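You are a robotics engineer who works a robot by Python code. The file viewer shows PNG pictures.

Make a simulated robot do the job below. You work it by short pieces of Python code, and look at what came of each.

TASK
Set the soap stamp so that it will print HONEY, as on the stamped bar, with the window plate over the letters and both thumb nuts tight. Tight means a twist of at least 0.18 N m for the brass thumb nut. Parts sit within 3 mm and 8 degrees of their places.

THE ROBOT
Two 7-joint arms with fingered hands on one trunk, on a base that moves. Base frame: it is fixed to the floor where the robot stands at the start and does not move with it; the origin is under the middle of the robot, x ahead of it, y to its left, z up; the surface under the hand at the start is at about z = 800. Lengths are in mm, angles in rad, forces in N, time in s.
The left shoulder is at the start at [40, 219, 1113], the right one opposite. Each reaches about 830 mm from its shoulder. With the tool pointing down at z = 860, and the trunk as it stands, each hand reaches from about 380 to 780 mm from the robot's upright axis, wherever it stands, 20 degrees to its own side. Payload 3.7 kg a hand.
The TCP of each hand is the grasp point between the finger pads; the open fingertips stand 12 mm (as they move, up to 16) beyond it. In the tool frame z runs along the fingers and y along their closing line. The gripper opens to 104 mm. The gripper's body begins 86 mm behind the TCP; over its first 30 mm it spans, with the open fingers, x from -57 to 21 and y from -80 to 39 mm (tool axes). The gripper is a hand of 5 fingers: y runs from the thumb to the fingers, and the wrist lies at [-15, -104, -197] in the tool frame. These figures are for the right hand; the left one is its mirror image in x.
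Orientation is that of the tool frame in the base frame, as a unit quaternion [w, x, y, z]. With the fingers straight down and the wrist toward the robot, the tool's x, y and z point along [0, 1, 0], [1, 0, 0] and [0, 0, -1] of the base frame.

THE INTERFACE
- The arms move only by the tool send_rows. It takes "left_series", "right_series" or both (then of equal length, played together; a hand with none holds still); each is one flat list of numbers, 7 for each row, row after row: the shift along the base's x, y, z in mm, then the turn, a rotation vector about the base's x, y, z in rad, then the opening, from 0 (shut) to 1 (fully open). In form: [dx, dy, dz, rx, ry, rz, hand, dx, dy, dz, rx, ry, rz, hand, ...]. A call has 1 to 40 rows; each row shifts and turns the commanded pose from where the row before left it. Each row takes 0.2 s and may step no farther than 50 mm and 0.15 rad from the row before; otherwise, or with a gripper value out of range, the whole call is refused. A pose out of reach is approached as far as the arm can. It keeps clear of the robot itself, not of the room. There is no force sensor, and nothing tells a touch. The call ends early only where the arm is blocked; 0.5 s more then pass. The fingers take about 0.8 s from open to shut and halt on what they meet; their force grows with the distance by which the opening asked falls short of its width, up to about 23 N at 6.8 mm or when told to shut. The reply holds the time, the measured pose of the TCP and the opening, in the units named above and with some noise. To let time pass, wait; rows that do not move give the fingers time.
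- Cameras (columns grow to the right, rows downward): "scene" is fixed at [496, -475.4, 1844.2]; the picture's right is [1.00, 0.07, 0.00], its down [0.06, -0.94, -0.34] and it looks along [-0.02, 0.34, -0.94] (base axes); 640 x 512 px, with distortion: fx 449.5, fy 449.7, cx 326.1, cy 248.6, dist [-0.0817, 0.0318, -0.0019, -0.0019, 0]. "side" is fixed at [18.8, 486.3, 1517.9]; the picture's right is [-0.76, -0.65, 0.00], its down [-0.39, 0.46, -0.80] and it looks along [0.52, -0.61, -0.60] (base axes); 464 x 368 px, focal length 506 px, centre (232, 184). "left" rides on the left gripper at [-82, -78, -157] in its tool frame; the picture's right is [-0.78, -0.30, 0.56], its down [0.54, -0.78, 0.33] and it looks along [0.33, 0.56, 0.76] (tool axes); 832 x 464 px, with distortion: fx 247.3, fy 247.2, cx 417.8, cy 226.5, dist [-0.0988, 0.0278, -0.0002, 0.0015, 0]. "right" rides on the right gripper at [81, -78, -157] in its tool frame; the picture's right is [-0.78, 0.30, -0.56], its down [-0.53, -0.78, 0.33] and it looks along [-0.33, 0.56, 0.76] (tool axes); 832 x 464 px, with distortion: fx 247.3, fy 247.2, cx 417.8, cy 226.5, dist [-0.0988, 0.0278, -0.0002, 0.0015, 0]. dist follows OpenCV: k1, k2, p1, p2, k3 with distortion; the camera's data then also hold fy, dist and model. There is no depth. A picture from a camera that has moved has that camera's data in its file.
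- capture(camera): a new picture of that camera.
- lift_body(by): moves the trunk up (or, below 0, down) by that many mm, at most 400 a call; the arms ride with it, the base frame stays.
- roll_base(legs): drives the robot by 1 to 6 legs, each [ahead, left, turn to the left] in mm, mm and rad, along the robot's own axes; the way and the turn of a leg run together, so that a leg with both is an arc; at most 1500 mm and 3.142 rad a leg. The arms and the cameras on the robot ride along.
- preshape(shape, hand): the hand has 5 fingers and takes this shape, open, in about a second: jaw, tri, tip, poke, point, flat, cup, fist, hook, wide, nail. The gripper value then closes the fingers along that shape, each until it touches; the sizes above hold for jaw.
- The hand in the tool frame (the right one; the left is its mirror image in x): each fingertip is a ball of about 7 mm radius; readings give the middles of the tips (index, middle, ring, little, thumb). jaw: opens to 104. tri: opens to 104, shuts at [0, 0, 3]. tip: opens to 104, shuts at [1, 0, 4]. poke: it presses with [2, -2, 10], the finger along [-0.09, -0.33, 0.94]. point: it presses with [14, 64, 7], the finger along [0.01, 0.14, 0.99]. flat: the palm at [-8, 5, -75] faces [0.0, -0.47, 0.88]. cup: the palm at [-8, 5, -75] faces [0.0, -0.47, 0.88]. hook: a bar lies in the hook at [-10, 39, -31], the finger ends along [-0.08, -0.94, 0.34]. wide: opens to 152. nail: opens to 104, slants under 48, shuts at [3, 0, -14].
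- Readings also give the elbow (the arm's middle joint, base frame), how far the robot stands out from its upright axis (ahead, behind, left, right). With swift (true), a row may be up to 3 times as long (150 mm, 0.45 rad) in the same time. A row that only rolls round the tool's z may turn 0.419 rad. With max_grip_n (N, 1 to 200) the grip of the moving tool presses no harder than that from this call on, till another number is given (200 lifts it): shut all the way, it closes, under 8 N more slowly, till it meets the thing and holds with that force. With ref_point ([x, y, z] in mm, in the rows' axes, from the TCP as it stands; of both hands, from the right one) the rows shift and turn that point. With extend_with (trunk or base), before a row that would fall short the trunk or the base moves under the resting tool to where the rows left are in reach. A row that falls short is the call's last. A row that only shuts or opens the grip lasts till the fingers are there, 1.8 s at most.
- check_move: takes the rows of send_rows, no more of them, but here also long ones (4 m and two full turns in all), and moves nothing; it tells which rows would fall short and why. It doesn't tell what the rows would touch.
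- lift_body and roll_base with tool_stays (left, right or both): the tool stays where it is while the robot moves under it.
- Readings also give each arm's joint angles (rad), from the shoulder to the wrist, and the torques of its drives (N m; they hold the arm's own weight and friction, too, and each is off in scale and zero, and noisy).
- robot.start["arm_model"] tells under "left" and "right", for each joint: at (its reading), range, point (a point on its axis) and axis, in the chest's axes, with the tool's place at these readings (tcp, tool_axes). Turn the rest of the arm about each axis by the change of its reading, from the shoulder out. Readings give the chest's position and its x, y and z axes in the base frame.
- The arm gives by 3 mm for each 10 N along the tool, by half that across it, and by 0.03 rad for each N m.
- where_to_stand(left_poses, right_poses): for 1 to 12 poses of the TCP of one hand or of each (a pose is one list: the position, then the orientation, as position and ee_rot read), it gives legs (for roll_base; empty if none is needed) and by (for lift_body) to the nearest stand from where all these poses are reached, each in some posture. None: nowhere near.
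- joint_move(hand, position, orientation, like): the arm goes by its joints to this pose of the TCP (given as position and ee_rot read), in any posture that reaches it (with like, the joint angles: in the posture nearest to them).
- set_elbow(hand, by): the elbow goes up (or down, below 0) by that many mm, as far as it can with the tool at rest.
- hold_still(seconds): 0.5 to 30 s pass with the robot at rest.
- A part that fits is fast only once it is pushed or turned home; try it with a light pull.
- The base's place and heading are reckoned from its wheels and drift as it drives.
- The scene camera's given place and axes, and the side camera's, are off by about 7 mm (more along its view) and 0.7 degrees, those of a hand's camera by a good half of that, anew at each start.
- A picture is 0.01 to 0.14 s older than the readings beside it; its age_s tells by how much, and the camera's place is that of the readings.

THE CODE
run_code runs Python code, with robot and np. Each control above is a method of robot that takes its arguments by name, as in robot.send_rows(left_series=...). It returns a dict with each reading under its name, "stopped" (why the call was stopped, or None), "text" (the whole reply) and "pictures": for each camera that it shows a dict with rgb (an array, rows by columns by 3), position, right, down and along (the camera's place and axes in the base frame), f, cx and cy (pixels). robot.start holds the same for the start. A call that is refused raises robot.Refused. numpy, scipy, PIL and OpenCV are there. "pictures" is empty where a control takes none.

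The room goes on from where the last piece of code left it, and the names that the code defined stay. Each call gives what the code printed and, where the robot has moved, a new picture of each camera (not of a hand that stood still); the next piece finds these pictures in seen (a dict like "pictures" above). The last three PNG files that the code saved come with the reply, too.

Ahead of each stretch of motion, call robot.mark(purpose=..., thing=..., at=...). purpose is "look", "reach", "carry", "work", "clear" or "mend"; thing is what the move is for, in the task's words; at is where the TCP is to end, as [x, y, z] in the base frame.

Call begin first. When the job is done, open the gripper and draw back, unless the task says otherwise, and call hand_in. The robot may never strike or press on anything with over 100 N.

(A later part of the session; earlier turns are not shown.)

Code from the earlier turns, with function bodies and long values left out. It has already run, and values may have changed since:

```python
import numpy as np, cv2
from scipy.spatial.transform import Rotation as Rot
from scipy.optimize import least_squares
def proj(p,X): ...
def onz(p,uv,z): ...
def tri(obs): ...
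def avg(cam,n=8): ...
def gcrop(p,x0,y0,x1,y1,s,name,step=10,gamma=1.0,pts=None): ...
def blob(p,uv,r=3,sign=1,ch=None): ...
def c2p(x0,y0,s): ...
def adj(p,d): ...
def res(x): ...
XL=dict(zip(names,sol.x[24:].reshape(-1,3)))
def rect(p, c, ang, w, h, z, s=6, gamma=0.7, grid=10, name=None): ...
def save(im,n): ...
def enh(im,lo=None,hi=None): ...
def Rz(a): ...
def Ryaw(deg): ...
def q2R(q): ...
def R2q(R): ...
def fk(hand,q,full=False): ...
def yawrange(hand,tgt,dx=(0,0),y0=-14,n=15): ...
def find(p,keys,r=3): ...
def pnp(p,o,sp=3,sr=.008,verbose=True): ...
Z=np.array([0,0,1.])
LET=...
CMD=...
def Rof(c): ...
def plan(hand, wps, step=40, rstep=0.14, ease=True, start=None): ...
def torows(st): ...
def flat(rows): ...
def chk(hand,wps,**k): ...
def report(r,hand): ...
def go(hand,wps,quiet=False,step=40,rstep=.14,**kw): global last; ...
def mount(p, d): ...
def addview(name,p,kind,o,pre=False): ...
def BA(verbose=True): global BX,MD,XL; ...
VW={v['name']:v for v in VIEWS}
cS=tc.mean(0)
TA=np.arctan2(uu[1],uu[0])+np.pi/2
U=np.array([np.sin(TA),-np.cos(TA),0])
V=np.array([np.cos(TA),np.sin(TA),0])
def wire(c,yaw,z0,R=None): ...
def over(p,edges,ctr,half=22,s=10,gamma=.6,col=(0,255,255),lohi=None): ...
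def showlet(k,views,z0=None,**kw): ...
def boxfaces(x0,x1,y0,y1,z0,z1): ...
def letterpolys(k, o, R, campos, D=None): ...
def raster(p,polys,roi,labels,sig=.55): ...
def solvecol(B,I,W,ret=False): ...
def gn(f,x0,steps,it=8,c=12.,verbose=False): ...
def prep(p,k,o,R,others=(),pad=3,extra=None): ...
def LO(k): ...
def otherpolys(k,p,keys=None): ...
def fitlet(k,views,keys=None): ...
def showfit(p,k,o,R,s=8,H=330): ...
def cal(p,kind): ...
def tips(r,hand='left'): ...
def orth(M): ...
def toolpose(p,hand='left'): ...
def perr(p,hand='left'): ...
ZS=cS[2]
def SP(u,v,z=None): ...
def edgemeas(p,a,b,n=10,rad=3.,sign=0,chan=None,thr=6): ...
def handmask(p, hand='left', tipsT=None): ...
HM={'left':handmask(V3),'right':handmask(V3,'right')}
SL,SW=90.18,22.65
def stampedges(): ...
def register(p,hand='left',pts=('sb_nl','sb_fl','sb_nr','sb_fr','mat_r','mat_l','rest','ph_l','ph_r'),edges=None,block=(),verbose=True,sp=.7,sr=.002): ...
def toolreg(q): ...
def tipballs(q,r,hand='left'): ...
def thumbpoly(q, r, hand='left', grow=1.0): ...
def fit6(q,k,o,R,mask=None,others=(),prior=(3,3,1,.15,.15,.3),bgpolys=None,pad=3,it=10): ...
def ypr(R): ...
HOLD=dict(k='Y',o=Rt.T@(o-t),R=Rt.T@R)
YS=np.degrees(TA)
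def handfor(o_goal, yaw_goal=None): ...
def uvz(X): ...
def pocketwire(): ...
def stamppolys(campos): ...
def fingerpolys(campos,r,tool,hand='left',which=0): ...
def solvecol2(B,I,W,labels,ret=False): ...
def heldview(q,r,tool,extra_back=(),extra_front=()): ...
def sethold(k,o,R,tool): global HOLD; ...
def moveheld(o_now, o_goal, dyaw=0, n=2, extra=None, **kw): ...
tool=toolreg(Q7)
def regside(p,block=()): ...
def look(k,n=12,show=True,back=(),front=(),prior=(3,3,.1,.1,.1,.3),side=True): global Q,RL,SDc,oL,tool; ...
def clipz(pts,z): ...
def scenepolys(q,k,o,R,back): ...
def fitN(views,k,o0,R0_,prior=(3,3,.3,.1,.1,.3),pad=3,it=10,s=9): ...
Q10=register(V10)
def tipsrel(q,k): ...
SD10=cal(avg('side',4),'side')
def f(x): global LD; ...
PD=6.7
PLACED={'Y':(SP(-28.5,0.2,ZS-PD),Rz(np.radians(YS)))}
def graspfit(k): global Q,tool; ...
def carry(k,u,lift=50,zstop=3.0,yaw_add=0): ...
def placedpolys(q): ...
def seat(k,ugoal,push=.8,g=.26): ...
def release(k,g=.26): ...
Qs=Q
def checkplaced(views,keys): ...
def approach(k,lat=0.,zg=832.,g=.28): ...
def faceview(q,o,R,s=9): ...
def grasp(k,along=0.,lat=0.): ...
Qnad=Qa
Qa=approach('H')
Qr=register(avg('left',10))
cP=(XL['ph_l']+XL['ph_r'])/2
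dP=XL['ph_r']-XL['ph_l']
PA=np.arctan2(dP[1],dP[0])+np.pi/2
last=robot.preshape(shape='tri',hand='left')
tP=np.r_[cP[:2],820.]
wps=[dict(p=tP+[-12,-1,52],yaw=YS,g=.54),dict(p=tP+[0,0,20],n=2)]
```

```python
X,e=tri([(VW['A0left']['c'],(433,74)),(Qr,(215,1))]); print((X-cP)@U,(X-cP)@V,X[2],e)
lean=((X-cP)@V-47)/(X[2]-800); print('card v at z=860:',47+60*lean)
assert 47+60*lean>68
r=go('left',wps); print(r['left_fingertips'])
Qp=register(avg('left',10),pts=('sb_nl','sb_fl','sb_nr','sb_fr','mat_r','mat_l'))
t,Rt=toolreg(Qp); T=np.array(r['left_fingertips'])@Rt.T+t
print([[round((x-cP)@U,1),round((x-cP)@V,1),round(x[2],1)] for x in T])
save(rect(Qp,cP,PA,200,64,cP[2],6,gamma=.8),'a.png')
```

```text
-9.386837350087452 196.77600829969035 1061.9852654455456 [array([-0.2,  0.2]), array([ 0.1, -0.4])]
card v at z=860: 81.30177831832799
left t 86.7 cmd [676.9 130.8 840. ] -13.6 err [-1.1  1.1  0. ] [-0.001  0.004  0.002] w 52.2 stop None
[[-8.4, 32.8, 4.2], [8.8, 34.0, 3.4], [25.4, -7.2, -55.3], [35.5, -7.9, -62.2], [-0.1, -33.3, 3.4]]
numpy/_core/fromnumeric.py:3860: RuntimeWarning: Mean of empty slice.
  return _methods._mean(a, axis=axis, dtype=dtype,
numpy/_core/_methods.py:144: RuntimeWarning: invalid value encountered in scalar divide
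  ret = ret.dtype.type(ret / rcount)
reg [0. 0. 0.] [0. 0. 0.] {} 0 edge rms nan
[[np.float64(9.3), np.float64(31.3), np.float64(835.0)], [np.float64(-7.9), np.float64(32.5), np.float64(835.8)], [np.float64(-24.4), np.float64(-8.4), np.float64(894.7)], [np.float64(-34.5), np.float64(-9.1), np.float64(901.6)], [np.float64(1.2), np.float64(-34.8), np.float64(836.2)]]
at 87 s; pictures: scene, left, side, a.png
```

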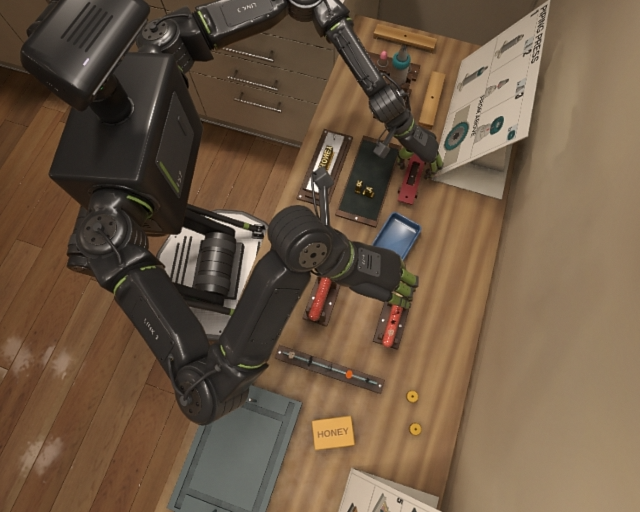

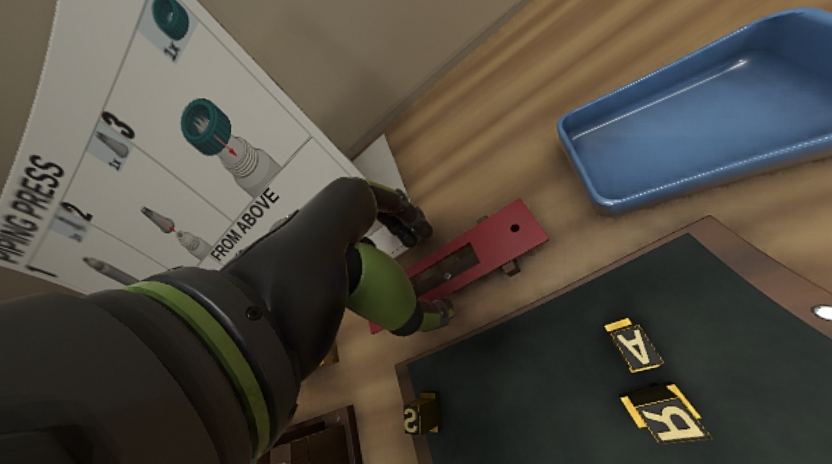

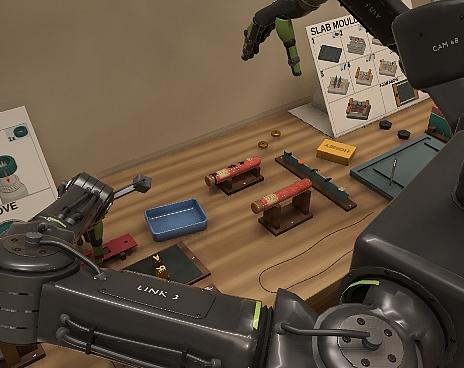

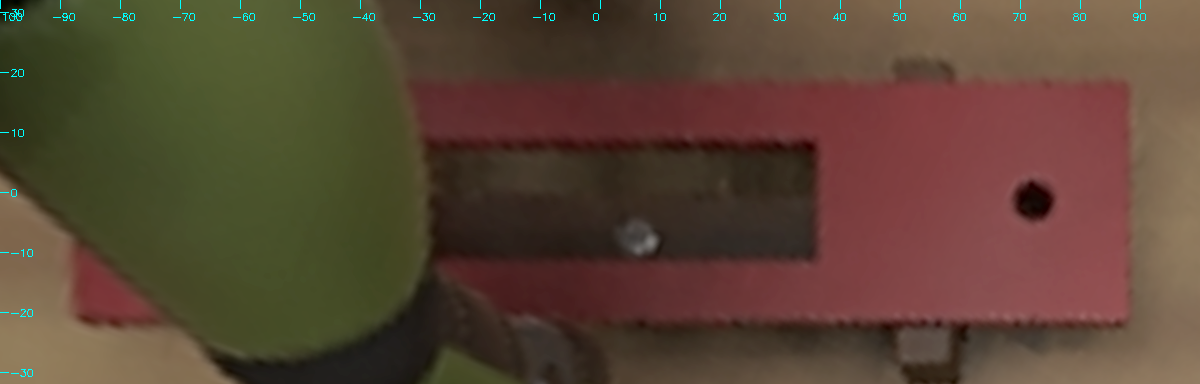

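```python
PT=4.0
def plateedges(o,R,cp):
    # o: centre of top face; R columns: along (u), across (v), up
    cl=R.T@(cp-o); E=[]
    def add(a,b,nrm,n):   # a->b runs with the red on the left (seen from above); nrm = outward normal of the wall under it
        a=np.array(a+(0,),float); b=np.array(b+(0,),float); wall=(cl[:2]-a[:2])@np.array(nrm)>0
        if wall: E.append((a,b,n,'top')); E.append((a-[0,0,PT],b-[0,0,PT],n,'sil'))
        else: E.append((a,b,n,'sil'))
    add((-88,-20),(88,-20),(0,-1),22); add((88,-20),(88,20),(1,0),6); add((88,20),(-88,20),(0,1),22); add((-88,20),(-88,-20),(-1,0),6)
    add((34,-10),(-34,-10),(0,1),9); add((36,8),(36,-8),(-1,0),3); add((-34,10),(34,10),(0,-1),9); add((-36,-8),(-36,8),(1,0),3)
    return E
def handmask2(q,r,hand='left',grow=3):
    m=np.zeros(q['rgb'].shape[:2],np.uint8); tl=toolreg(q); t,Rt=tl
    poly=np.array([(0,285),(120,280),(215,262),(325,172),(368,172),(380,215),(372,242),(400,258),(416,290),(420,320),(405,338),(385,333),(348,310),(305,385),(300,420),(270,464),(0,464)])
    if hand=='right': poly[:,0]=835-poly[:,0]
    cv2.fillPoly(m,[poly.astype(np.int32)],1)
    for w in (0,1,4):
        if w==1 and r[hand+'_fingertips'][1][2]<-20: continue
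        rr=dict(r)
        if w==1: rr[hand+'_fingertips']=[r[hand+'_fingertips'][1]]
        for _,P3 in fingerpolys(q['position'],rr,tl,hand,4 if w==4 else 0): cv2.fillPoly(m,[np.round(proj(q,P3)).astype(np.int32)],1)
    return cv2.dilate(m,np.ones((2*grow+1,2*grow+1),np.uint8))
def fitplate(views,o0,R0_,prior=(5,5,.5,.03,.03,.1),rad=(4,2,1.5),skip=None):
    x=np.zeros(6)
    pose=lambda x:(o0+x[:3],Rot.from_rotvec(x[3:]).as_matrix()@R0_)
    for rd in rad:
        o,R=pose(x); M=[]
        for q,mask in views:
            f_=q['rgb'].astype(np.float32); red=dict(q); red['rgb']=np.dstack([500*(f_[...,0]-f_[...,1]-.6*np.clip(f_[...,1]-f_[...,2],0,None))/(f_.sum(2)+60)]*3)
            for a,b,n,kind in plateedges(o,R,q['position']):
                for X,uv,nr,g in (edgemeas(red,R@a+o,R@b+o,n,rd,sign=1,thr=12) if kind=='sil' else edgemeas(q,R@a+o,R@b+o,n,min(rd,2),sign=1,chan=(1,0,0),thr=10)):
                    Xl=R.T@(X-o)
                    if not mask[int(uv[1]),int(uv[0])] and not(skip and skip(Xl)): M.append((q,Xl,uv,nr,.35 if kind=='sil' and Xl[2]>-1 else .6))
        def f(x):
            o,R=pose(x); return np.r_[[((proj(q,R@Xl+o)-uv)@nr)/s for q,Xl,uv,nr,s in M],x/np.array(prior)]
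        s=least_squares(f,x,loss='cauchy',x_scale=[1,1,1,.01,.01,.01]); x=s.x
    o,R=pose(x); print('plate',len(M),'rms',np.sqrt(np.mean(f(x)[:-6]**2)).round(2)); return o,R,M
def platewire(o,R):
    E=[np.array([R@a+o,R@b+o]) for a,b,n,k in plateedges(o,R,o+[0,0,1e5]) if a[2]==0]
    for s in(-72,72):
        c=[R@np.array([s+3.4*np.cos(t),3.4*np.sin(t),0])+o for t in np.linspace(0,2*np.pi,13)]; E+=[np.array(e) for e in zip(c[:-1],c[1:])]
    return E
def pdesc(o,R,c=None):
    c=cS if c is None else c; d=o-c
    return 'u %.2f v %.2f z %.2f | yaw %.2f  right end up %.2f  far side up %.2f (deg)'%(d@U,d@V,d[2],np.degrees(np.arcsin(R[:,0]@V)),np.degrees(np.arcsin(R[2,0])),np.degrees(np.arcsin(R[2,1])))
RP0=np.array([U,V,Z]).T
o,R,M=fitplate([(Qp,handmask2(Qp,last))],cP,RP0); print(pdesc(o,R,cP))
r=go('left',[dict(d=[0,0,-19],n=3)])
r=go('left',[dict(g=0,n=1)],max_grip_n=12); print(r['left_fingertips'])
Qp=cal(avg('left',10),'left'); Qp['hand']='left'
o,R,M=fitplate([(Qp,handmask2(Qp,last))],o,R); print(pdesc(o,R,cP))
t,Rt=toolreg(Qp); print('tips in plate',((np.array(r['left_fingertips'])@Rt.T+t-o)@R)[[0,1,4]].round(1).tolist())
sethold('plate',o,R,(t,Rt))
save(over(Qp,platewire(o,R),o+10*U,half=(110,75),s=5,gamma=.7),'a.png')
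```

```text
plate 68 rms 0.6
u 0.11 v -1.80 z 1.65 | yaw -0.48  right end up 0.59  far side up -2.38 (deg)
left t 87.7 cmd [676.9 130.8 821. ] -13.6 err [ 0.3 -1.8 -0.6] [-0.001  0.002  0.004] w 55.3 stop None
left t 89.0 cmd [676.9 130.8 821. ] -13.6 err [ 0.2 -1.7 -0.7] [-0.001  0.002  0.002] w 36.1 stop None
[[-8.0, 23.8, 3.9], [9.5, 24.5, 4.0], [24.4, -7.4, -57.3], [35.5, -7.7, -64.2], [0.5, -26.2, 3.5]]
plate 59 rms 0.69
u 0.93 v -1.43 z 1.78 | yaw -0.34  right end up -0.18  far side up -2.06 (deg)
tips in plate [[8.6, 25.1, -3.1], [-8.9, 25.7, -3.3], [0.4, -25.0, -4.4]]
at 89 s; pictures: scene, left, side, a.png
```

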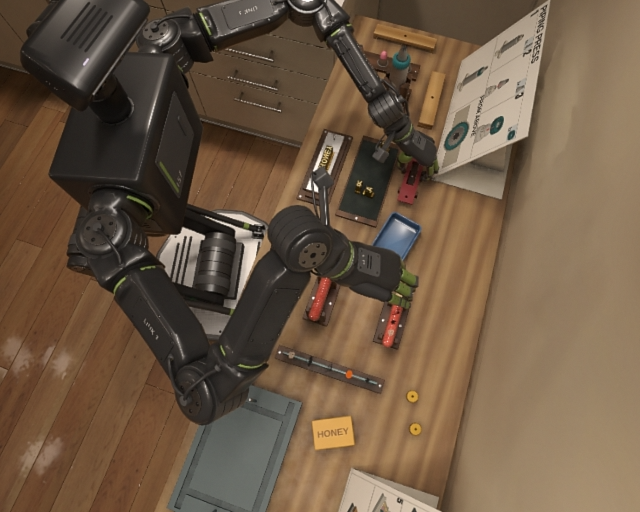

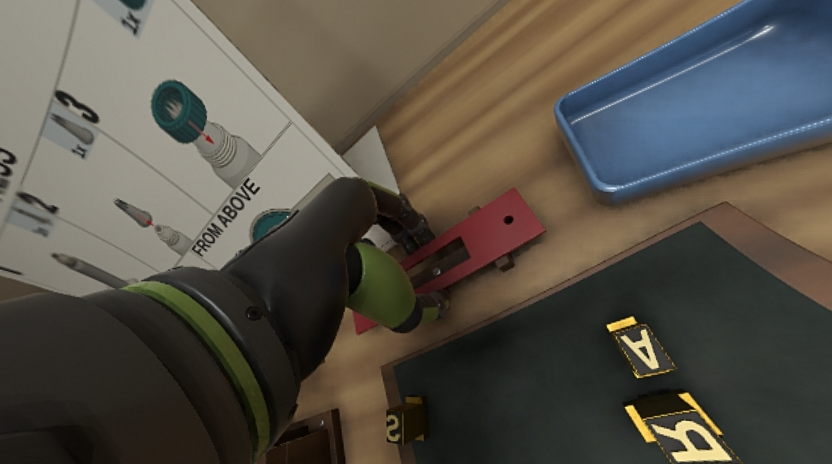

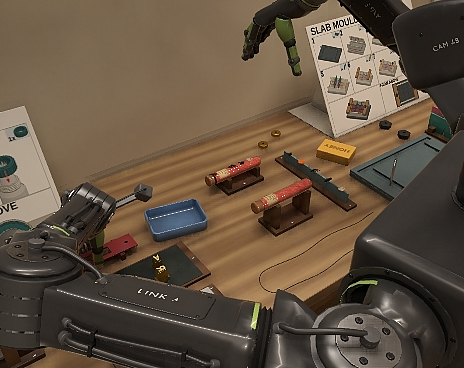

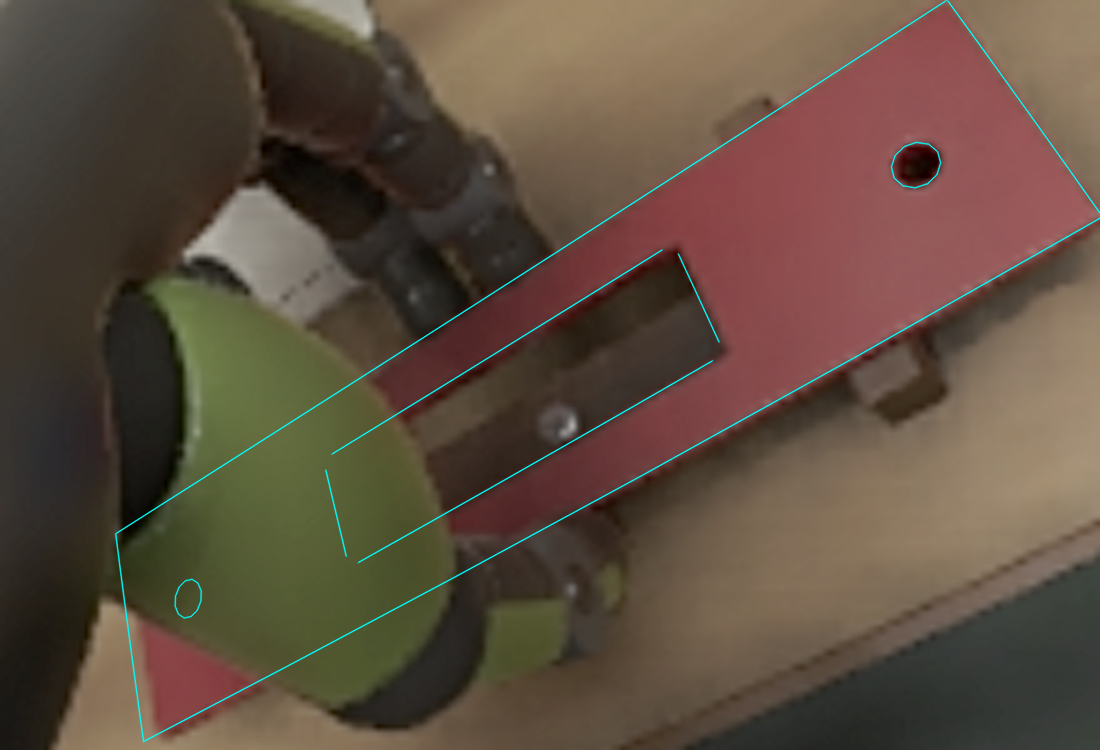

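```python
def handmask2(q,r,hand='left',grow=2):
    m=np.zeros(q['rgb'].shape[:2],np.uint8); tl=toolreg(q); t,Rt=tl
    poly=np.array([(0,285),(120,280),(215,262),(325,172),(368,172),(380,215),(372,242),(400,258),(416,290),(420,320),(405,336),(388,331),(346,305),(340,325),(305,385),(300,420),(270,464),(0,464)])
    if hand=='right': poly[:,0]=835-poly[:,0]
    cv2.fillPoly(m,[poly.astype(np.int32)],1)
    for _,P3 in fingerpolys(q['position'],r,tl,hand,4): cv2.fillPoly(m,[np.round(proj(q,P3)).astype(np.int32)],1)
    return cv2.dilate(m,np.ones((2*grow+1,2*grow+1),np.uint8))
def plateedges(o,R,cp):
    cl=R.T@(cp-o); E=[]
    def add(a,b,nrm,n):
        a=np.array(a+(0,),float); b=np.array(b+(0,),float); wall=(cl[:2]-a[:2])@np.array(nrm)>0
        if wall: E.append((a,b,n,'top')); E.append((a-[0,0,PT],b-[0,0,PT],n,'sil'))
        else: E.append((a,b,n,'sil'))
    add((-87,-20),(87,-20),(0,-1),28); add((87.9,-19),(87.9,19),(1,0),8); add((87,20),(-87,20),(0,1),22); add((-87.9,19),(-87.9,-19),(-1,0),10)
    add((34,-10),(-34,-10),(0,1),9); add((36,8),(36,-8),(-1,0),3); add((-34,10),(34,10),(0,-1),9); add((-36,-8),(-36,8),(1,0),3)
    return E
for PT in (3.,4.):
  for pr in ((5,5,3,.1,.1,.1),(5,5,.3,.004,.004,.1)):
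    o,R,M=fitplate([(Qp,handmask2(Qp,last))],cP-1.4*V,RP0,prior=pr); print(PT,pdesc(o,R,cP))
    res_={}
    for q,Xl,uv,nr,s in M: res_.setdefault((round(Xl[1]) if abs(abs(Xl[1])-20)<.01 or abs(abs(Xl[1])-10)<.01 else 'u%d'%round(Xl[0]),round(Xl[2])),[]).append((proj(q,R@Xl+o)-uv)@nr)
    print({k:(len(v),round(float(np.median(v)),2)) for k,v in res_.items()})
```

```text
plate 77 rms 0.83
3.0 u 0.99 v -1.17 z 0.63 | yaw -0.80  right end up 1.07  far side up -1.47 (deg)
{(-20, 0): (14, 0.05), (-20, -3): (15, 0.12), ('u88', 0): (8, 0.09), (20, 0): (13, -0.09), ('u-88', 0): (5, -0.05), (-10, 0): (6, 0.69), ('u36', 0): (3, 0.44), (10, 0): (6, 0.13), (10, -3): (7, -0.02)}
plate 78 rms 0.88
3.0 u 1.14 v -0.75 z -0.32 | yaw -0.42  right end up 0.15  far side up -0.04 (deg)
{(-20, 0): (15, -0.07), (-20, -3): (16, 0.13), ('u88', 0): (8, 0.05), (20, 0): (13, 0.06), ('u-88', 0): (5, -0.05), (-10, 0): (6, 0.78), ('u36', 0): (2, 0.98), (10, 0): (6, 0.14), (10, -3): (7, 0.18)}
plate 78 rms 0.89
4.0 u 1.18 v -0.31 z -0.84 | yaw -0.35  right end up -0.18  far side up 0.06 (deg)
{(-20, 0): (15, 0.15), (-20, -4): (16, -0.03), ('u88', 0): (8, 0.04), (20, 0): (13, -0.07), ('u-88', 0): (5, 0.01), (-10, 0): (6, 0.57), ('u36', 0): (2, 1.25), (10, 0): (6, 0.32), (10, -4): (7, -0.23)}
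plate 78 rms 0.85
4.0 u 1.15 v -0.43 z -0.59 | yaw -0.43  right end up 0.01  far side up -0.03 (deg)
{(-20, 0): (15, 0.17), (-20, -4): (16, -0.06), ('u88', 0): (8, 0.06), (20, 0): (13, -0.07), ('u-88', 0): (5, -0.04), (-10, 0): (6, 0.58), ('u36', 0): (2, 1.12), (10, 0): (6, 0.38), (10, -4): (7, -0.24)}
at 89 s; pictures: none, as the robot has not moved
```

```python
PT=4.; sethold('plate',o,R,toolreg(Qp))
yaw2=YS+.4
goal=SP(-.3,0,851.6+3+PT)-Ryaw(yaw2)@HOLD['o']+[0.8,0,-.5]; p0=CMD['left']['p']; print(goal)
robot.mark(purpose='carry',thing='window plate',at=[float(goal[0]),float(goal[1]),float(goal[2]-22)])
wps=[dict(d=[0,0,6],n=1),dict(d=[-2,0,18],n=1),dict(d=[-14,1,22],n=1),dict(d=[-28,1,9],n=1),dict(p=np.r_[goal[:2],p0[2]+55]+[22,-1,0],yaw=yaw2),dict(p=np.r_[goal[:2],p0[2]+52]+[4,0,0],n=1),dict(p=goal,n=2)]
chk('left',wps); r=go('left',wps); print(r['left_fingertips'])
def plateblock(o,R): return [('pl',np.array([R@np.array(p_)+o for p_ in [(-90,-23,-4),(0,-23,-4),(90,-23,-4),(90,22,0),(0,22,0),(-90,22,0)]]))]
def baseedges():
    return []
def lookplate(n=12,prior=(5,5,.7,.02,.02,.1),show=True):
    global Q,tool,oL,RL
    p=avg('left',n); q=cal(p,'left'); q['hand']='left'; t,Rt=toolreg(q); o=t+Rt@HOLD['o']; R=Rt@HOLD['R']
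    Q=register(p,pts=('sb_nl','sb_fl','sb_nr','sb_fr','mat_r','mat_l'),block=plateblock(o,R)); tool=toolreg(Q); t,Rt=tool; o=t+Rt@HOLD['o']; R=Rt@HOLD['R']; print('pred',pdesc(o,R))
    oL,RL,M=fitplate([(Q,handmask2(Q,last))],o,R,prior=prior); print('fit ',pdesc(oL,RL))
    if show:
        W=platewire(oL,RL)+pocketwire()[4:]+[np.array([SP(s,0),SP(s,0,ZS+15)]) for s in(-72,72)]
        save(np.vstack([over(Q,e,oL+5*U-[0,0,10],half=(120,75),s=5,gamma=.7) for e in([],W)]),'a.png')
lookplate()
```

```text
[447.60181239 139.41824473 860.40521966]
12 every row is in reach
left t 91.8 cmd [447.6 139.4 860.4] -13.2 err [-1.  -0.4  0.6] [-0.001  0.002 -0.003] w 34.6 stop None
[[-8.7, 22.6, 4.3], [7.9, 24.1, 3.9], [25.0, -4.9, -66.4], [37.2, -4.9, -69.8], [0.6, -27.4, 3.5]]
reg [ 0.36  0.27 -0.02] [-0.0002  0.0011  0.0005] {'sb_nl': 0.2, 'sb_nr': 0.3, 'sb_fr': 0.2, 'mat_r': 0.2} 6 edge rms 0.17
pred u 0.85 v -0.64 z 31.64 | yaw -0.35  right end up 0.02  far side up 0.04 (deg)
plate 78 rms 0.94
fit  u 1.20 v -0.69 z 30.60 | yaw -0.70  right end up -0.85  far side up -0.07 (deg)
at 92 s; pictures: scene, left, side, a.png
```

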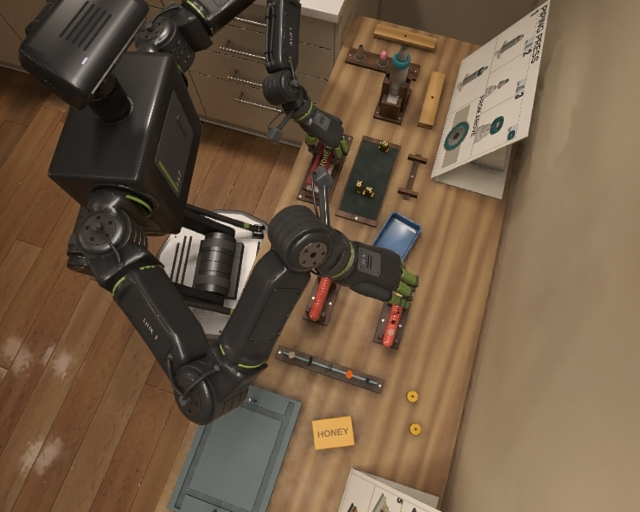

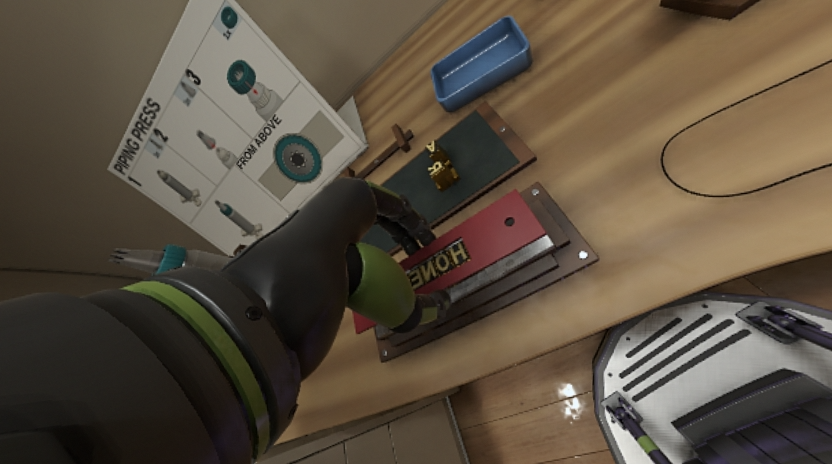

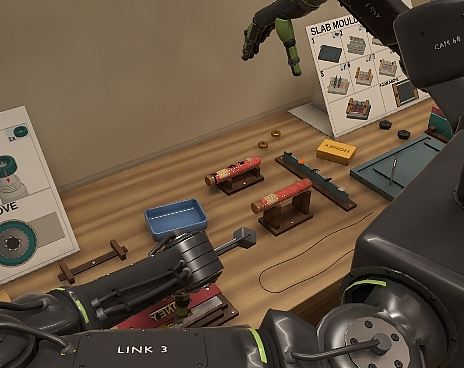

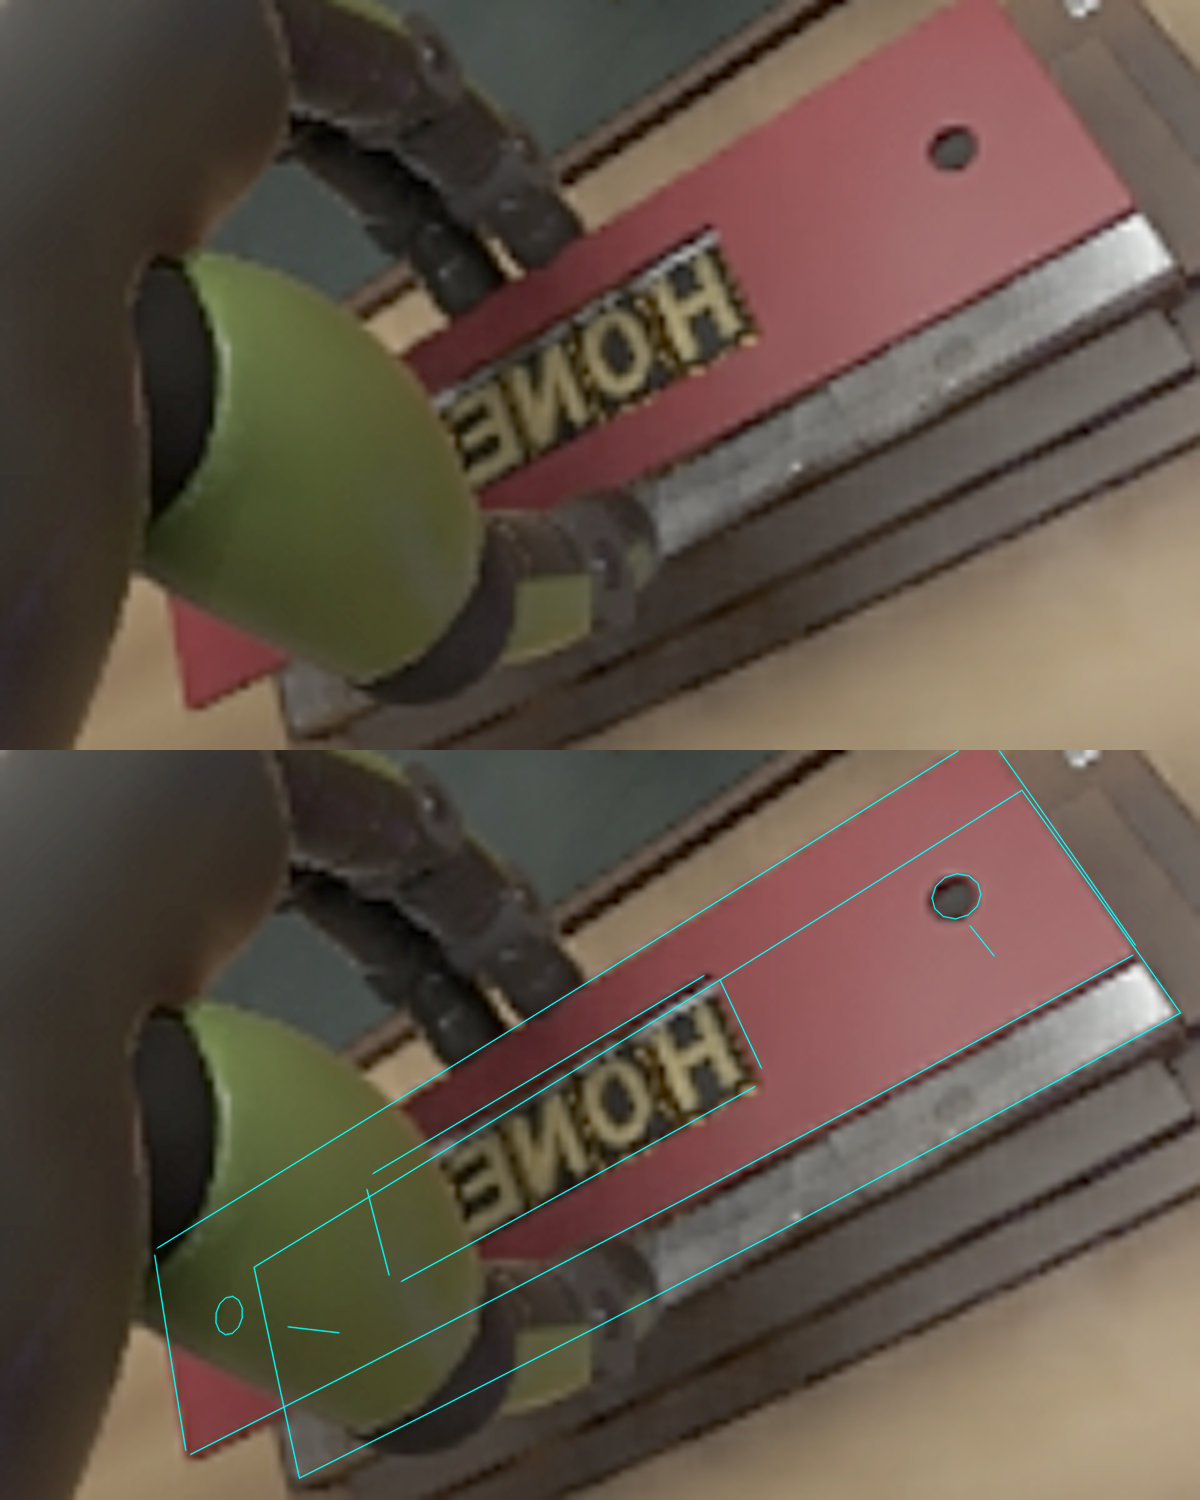

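```python
def plateblock(o,R): return [('pl',np.array([R@np.array(p_)+o for p_ in [(-86,-18,-4),(-40,-18,-4),(0,-18,-4),(40,-18,-4),(86,-18,-4),(86,20,0),(0,20,0),(-86,20,0)]]))]
def stampedges_near():
    return [(SP(-SL,-SW),SP(SL,-SW),30),(SP(SL,-SW),SP(SL,-8),5),(SP(-SL,-8),SP(-SL,-SW),4)]
def lookplate(n=12,prior=(5,5,.7,.02,.02,.1),show=True):
    global Q,tool,oL,RL
    p=avg('left',n); q=cal(p,'left'); q['hand']='left'; t,Rt=toolreg(q); o=t+Rt@HOLD['o']; R=Rt@HOLD['R']
    keep=HM['left']; HM['left']=handmask2(q,last)
    Q=register(p,pts=('sb_nl','sb_fl','sb_nr','sb_fr','mat_r','mat_l'),edges=stampedges_near(),block=plateblock(o,R)); HM['left']=keep
    tool=toolreg(Q); t,Rt=tool; o=t+Rt@HOLD['o']; R=Rt@HOLD['R']; print('pred',pdesc(o,R))
    oL,RL,M=fitplate([(Q,handmask2(Q,last))],o,R,prior=prior,skip=lambda X:abs(X[1])<11 and abs(X[0])<40); print('fit ',pdesc(oL,RL))
    hc=oL+72*RL[:,0]; b=blob(Q,proj(Q,hc),7,-1,0) ; print('right hole',uvz(onz(Q,b,hc[2])))
    if show:
        W=platewire(oL,RL)+pocketwire()[4:]+[np.array([SP(s,0),SP(s,0,ZS+15)]) for s in(-72,72)]
        save(np.vstack([over(Q,e,oL+5*U-[0,0,10],half=(120,75),s=5,gamma=.7) for e in([],W)]),'a.png')
lookplate(show=False)
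save(np.vstack([rect(Q,cS,TA,100,30,851.6,12,grid=5),rect(Q,cS,TA,100,30,oL[2],12,grid=5),rect(Qnad,cS,TA,100,30,851.6,12,grid=5)]),'a.png')
save(np.vstack([rect(q,cS+[0,0,0],TA,190,50,ZS,6,grid=5) for q in (Q,Qnad)]),'b.png')
```

```text
reg [ 0.27 -0.18  0.04] [-0.0009  0.001   0.    ] {'sb_nl': 0.2, 'sb_nr': 0.6, 'sb_fr': 0.2, 'mat_r': 0.4} 14 edge rms 0.34
pred u 1.16 v -0.69 z 31.74 | yaw -0.32  right end up -0.02  far side up 0.03 (deg)
plate 58 rms 0.67
fit  u 1.52 v -0.88 z 30.74 | yaw -0.60  right end up -0.85  far side up -0.39 (deg)
right hole [72.9  -1.61 29.66]
at 92 s; pictures: a.png, b.png
```

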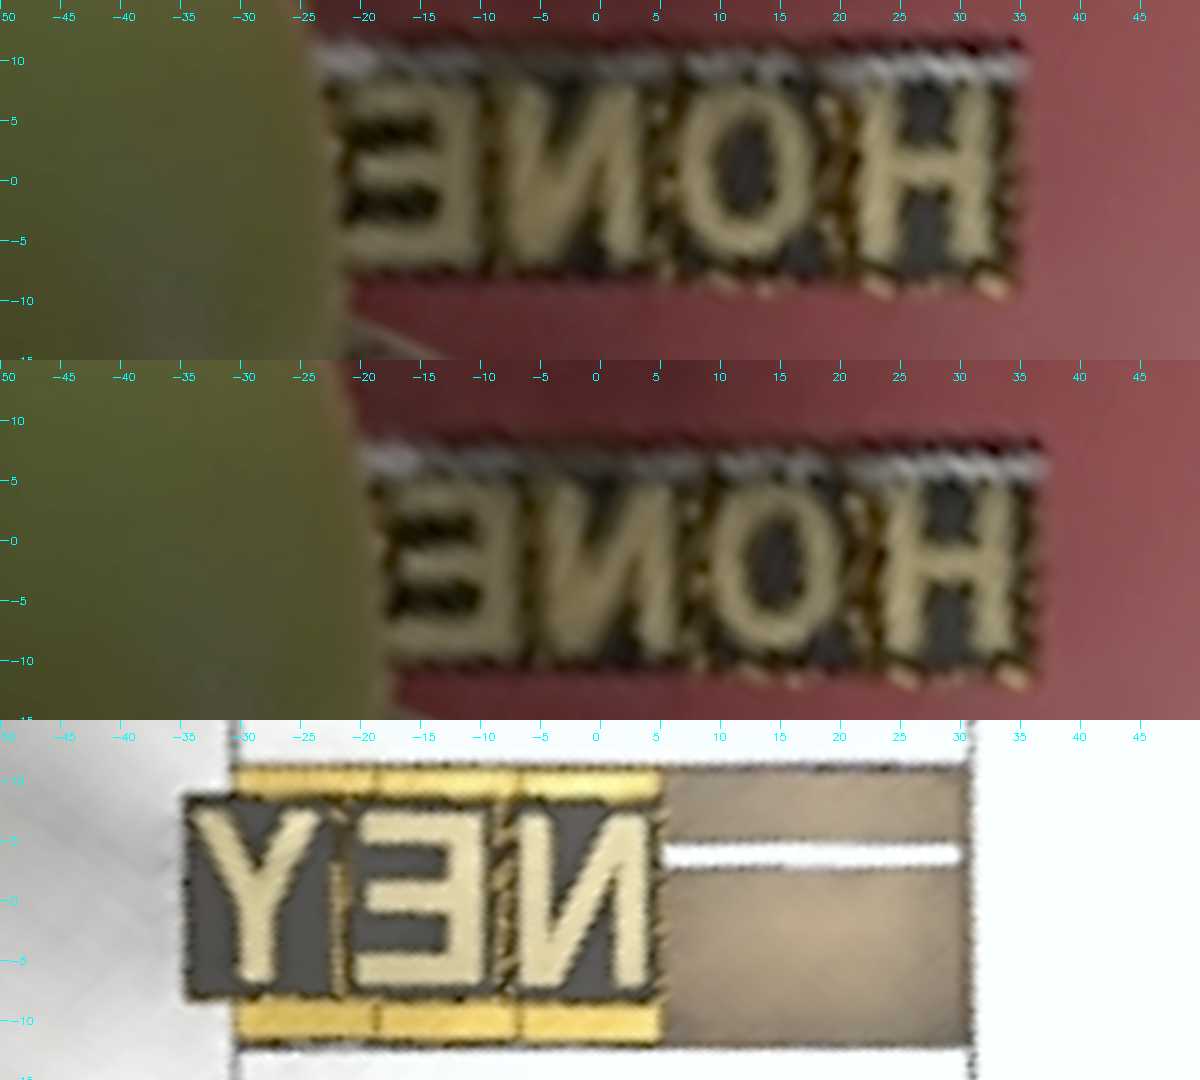

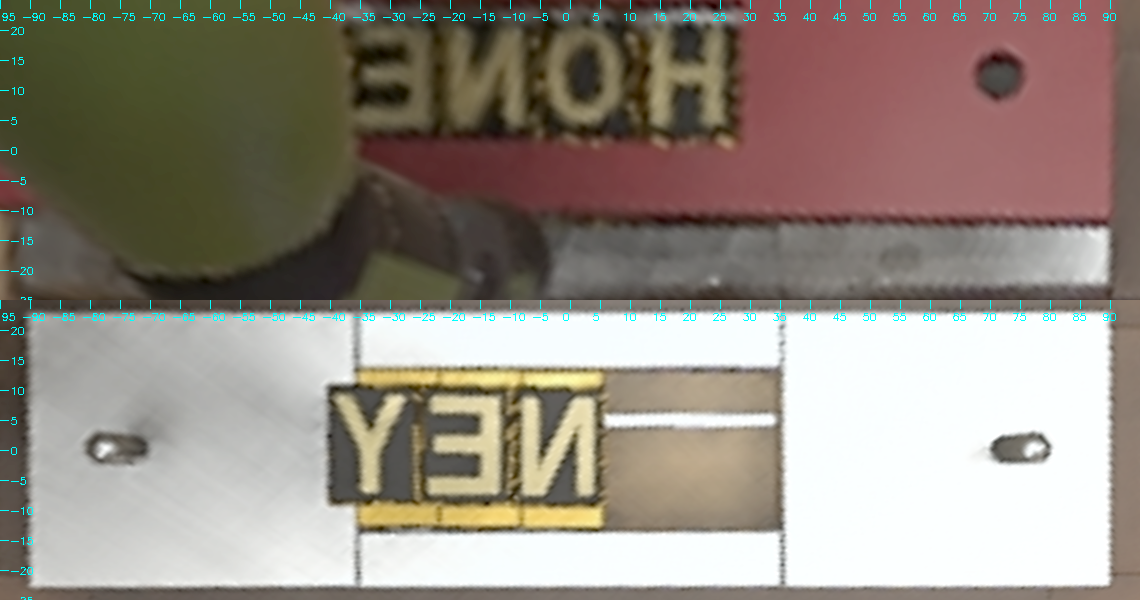

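```python
sethold('plate',oL,RL,tool)
r=moveheld(SP(1.3,-.9,ZS+31.1),SP(-.3,.25,ZS+29),dyaw=.5,n=2,extra=[dict(d=[0,0,-7.5],n=4)])
print(r['left_fingertips'])
lookplate()
```

```text
left t 93.3 cmd [449.1 140.7 850.8] -12.7 err [-0.4 -0.5  0.2] [ 0.     0.003 -0.006] w 34.7 stop None
[[-7.8, 23.3, 3.8], [7.9, 24.1, 3.9], [25.0, -4.9, -66.4], [37.2, -4.9, -69.8], [-0.4, -26.0, 3.1]]
reg [-0.78  0.26  1.  ] [-0.0026  0.0003  0.0014] {'sb_nl': 0.2, 'sb_nr': 1.0, 'sb_fr': 1.2, 'mat_r': 0.2} 20 edge rms 0.27
pred u 0.10 v 0.30 z 21.68 | yaw -0.23  right end up -0.87  far side up -0.41 (deg)
plate 57 rms 0.65
fit  u 0.22 v 0.65 z 21.26 | yaw 0.51  right end up -0.13  far side up -0.26 (deg)
right hole [72.01  1.87 21.09]
at 93 s; pictures: scene, left, side, a.png
```

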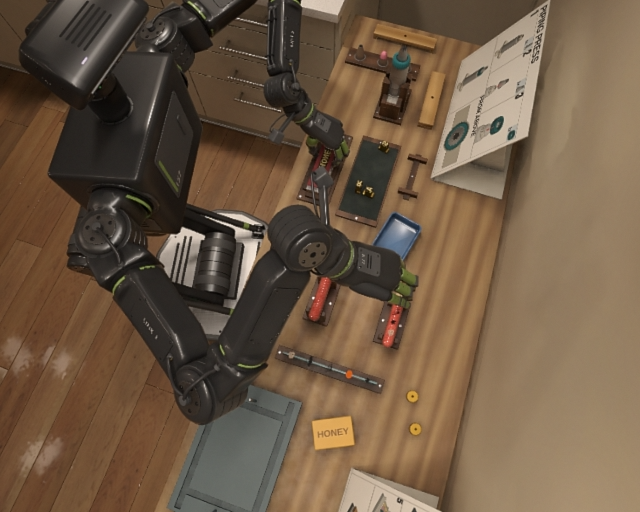

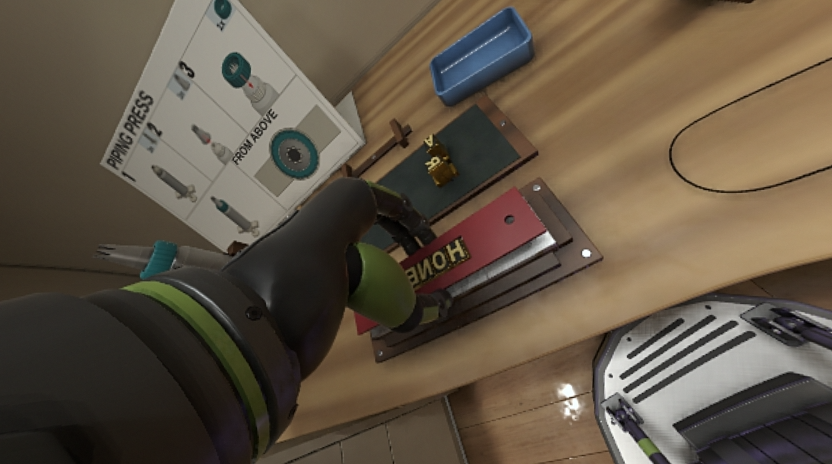

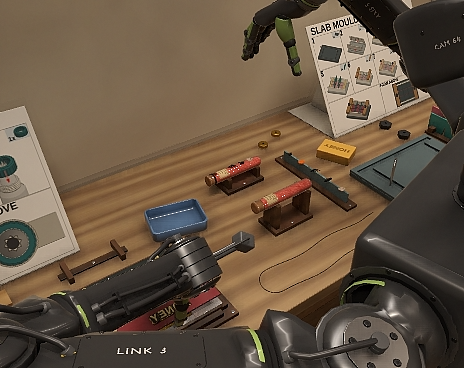

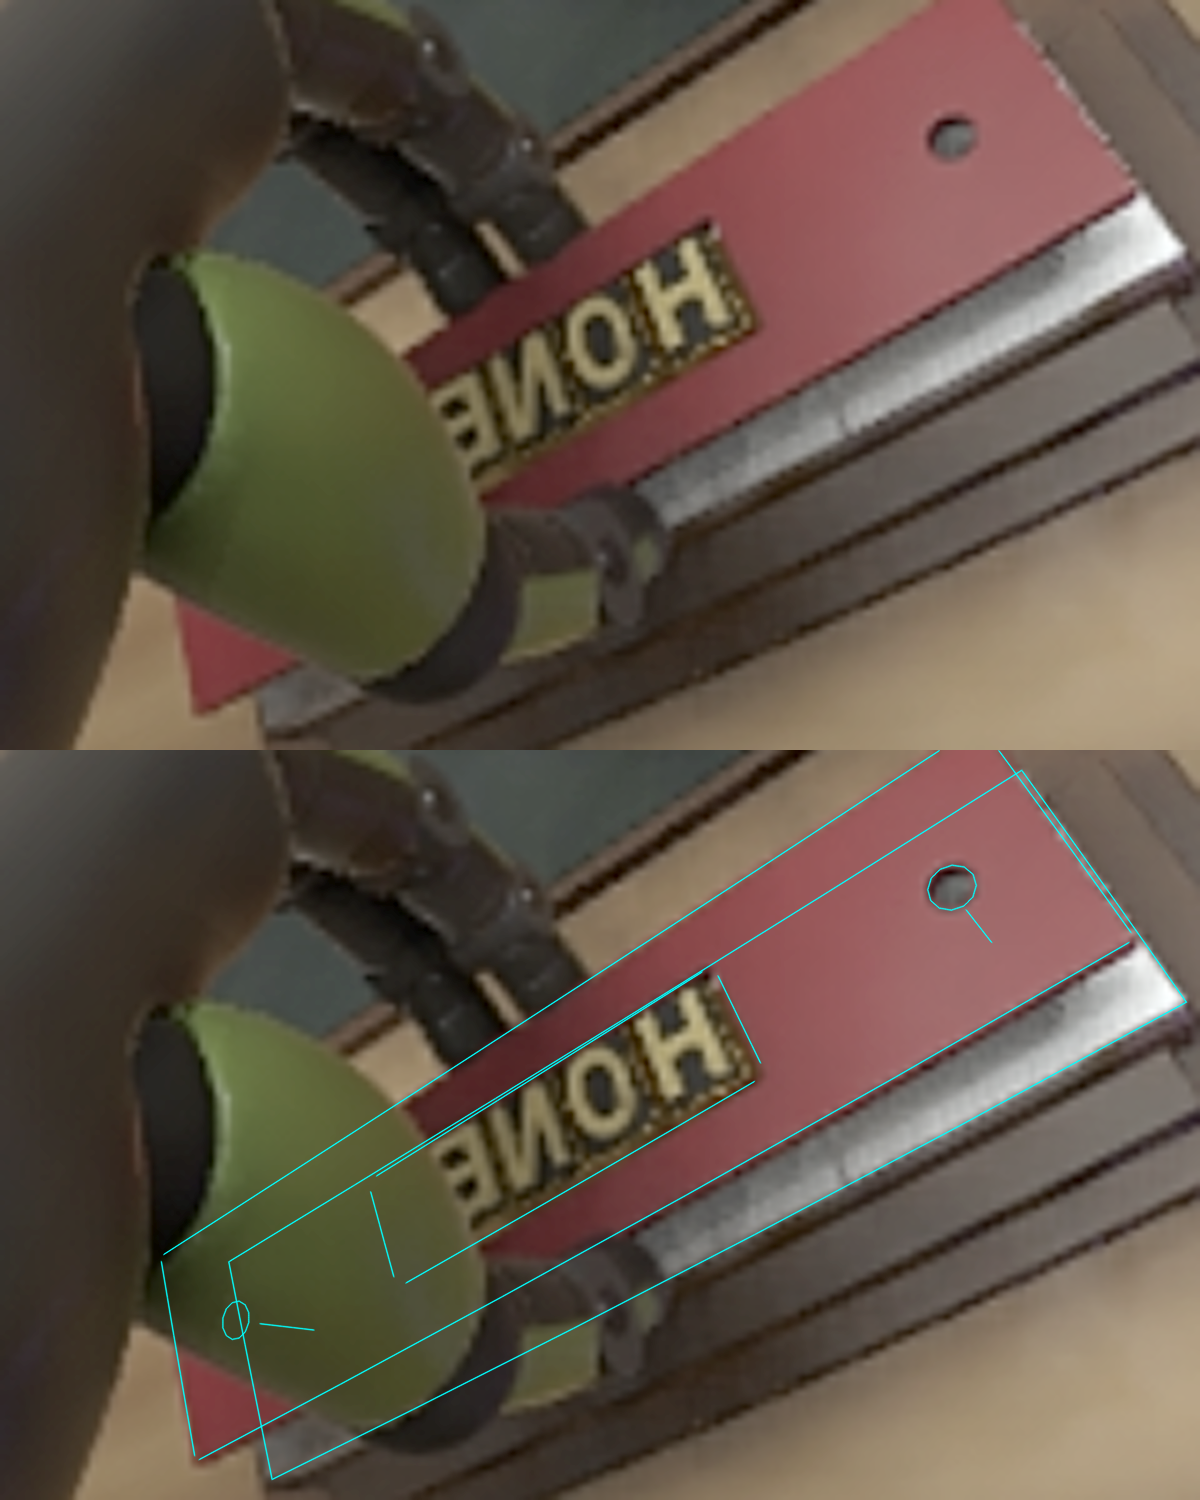

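```python
sethold('plate',oL,RL,tool)
r=moveheld(SP(.15,.7,ZS+21.3),SP(0,.2,ZS+20.3),dyaw=-.65,n=2,extra=[dict(d=[0,0,-5.5],n=4)])
print(r['left_fingertips'])
lookplate()
```

```text
left t 95.0 cmd [448.6 141.  844.3] -13.4 err [-0.  -0.9 -0.7] [-0.001  0.004 -0.004] w 34.8 stop None
[[-7.8, 23.3, 3.8], [7.9, 24.1, 3.9], [25.0, -4.9, -66.4], [37.2, -4.9, -69.8], [-0.4, -26.0, 3.1]]
reg [ 0.05 -0.11  0.11] [-0.0005  0.0007 -0.0008] {'sb_nl': 0.0, 'sb_nr': 0.8, 'sb_fr': 1.1, 'mat_r': 0.2} 20 edge rms 0.21
pred u 0.02 v 0.49 z 13.19 | yaw 0.13  right end up -0.12  far side up -0.32 (deg)
plate 58 rms 0.5
fit  u -0.08 v 0.45 z 13.48 | yaw 0.15  right end up -0.01  far side up 0.26 (deg)
right hole [71.78  1.33 13.46]
at 95 s; pictures: scene, left, side, a.png
```

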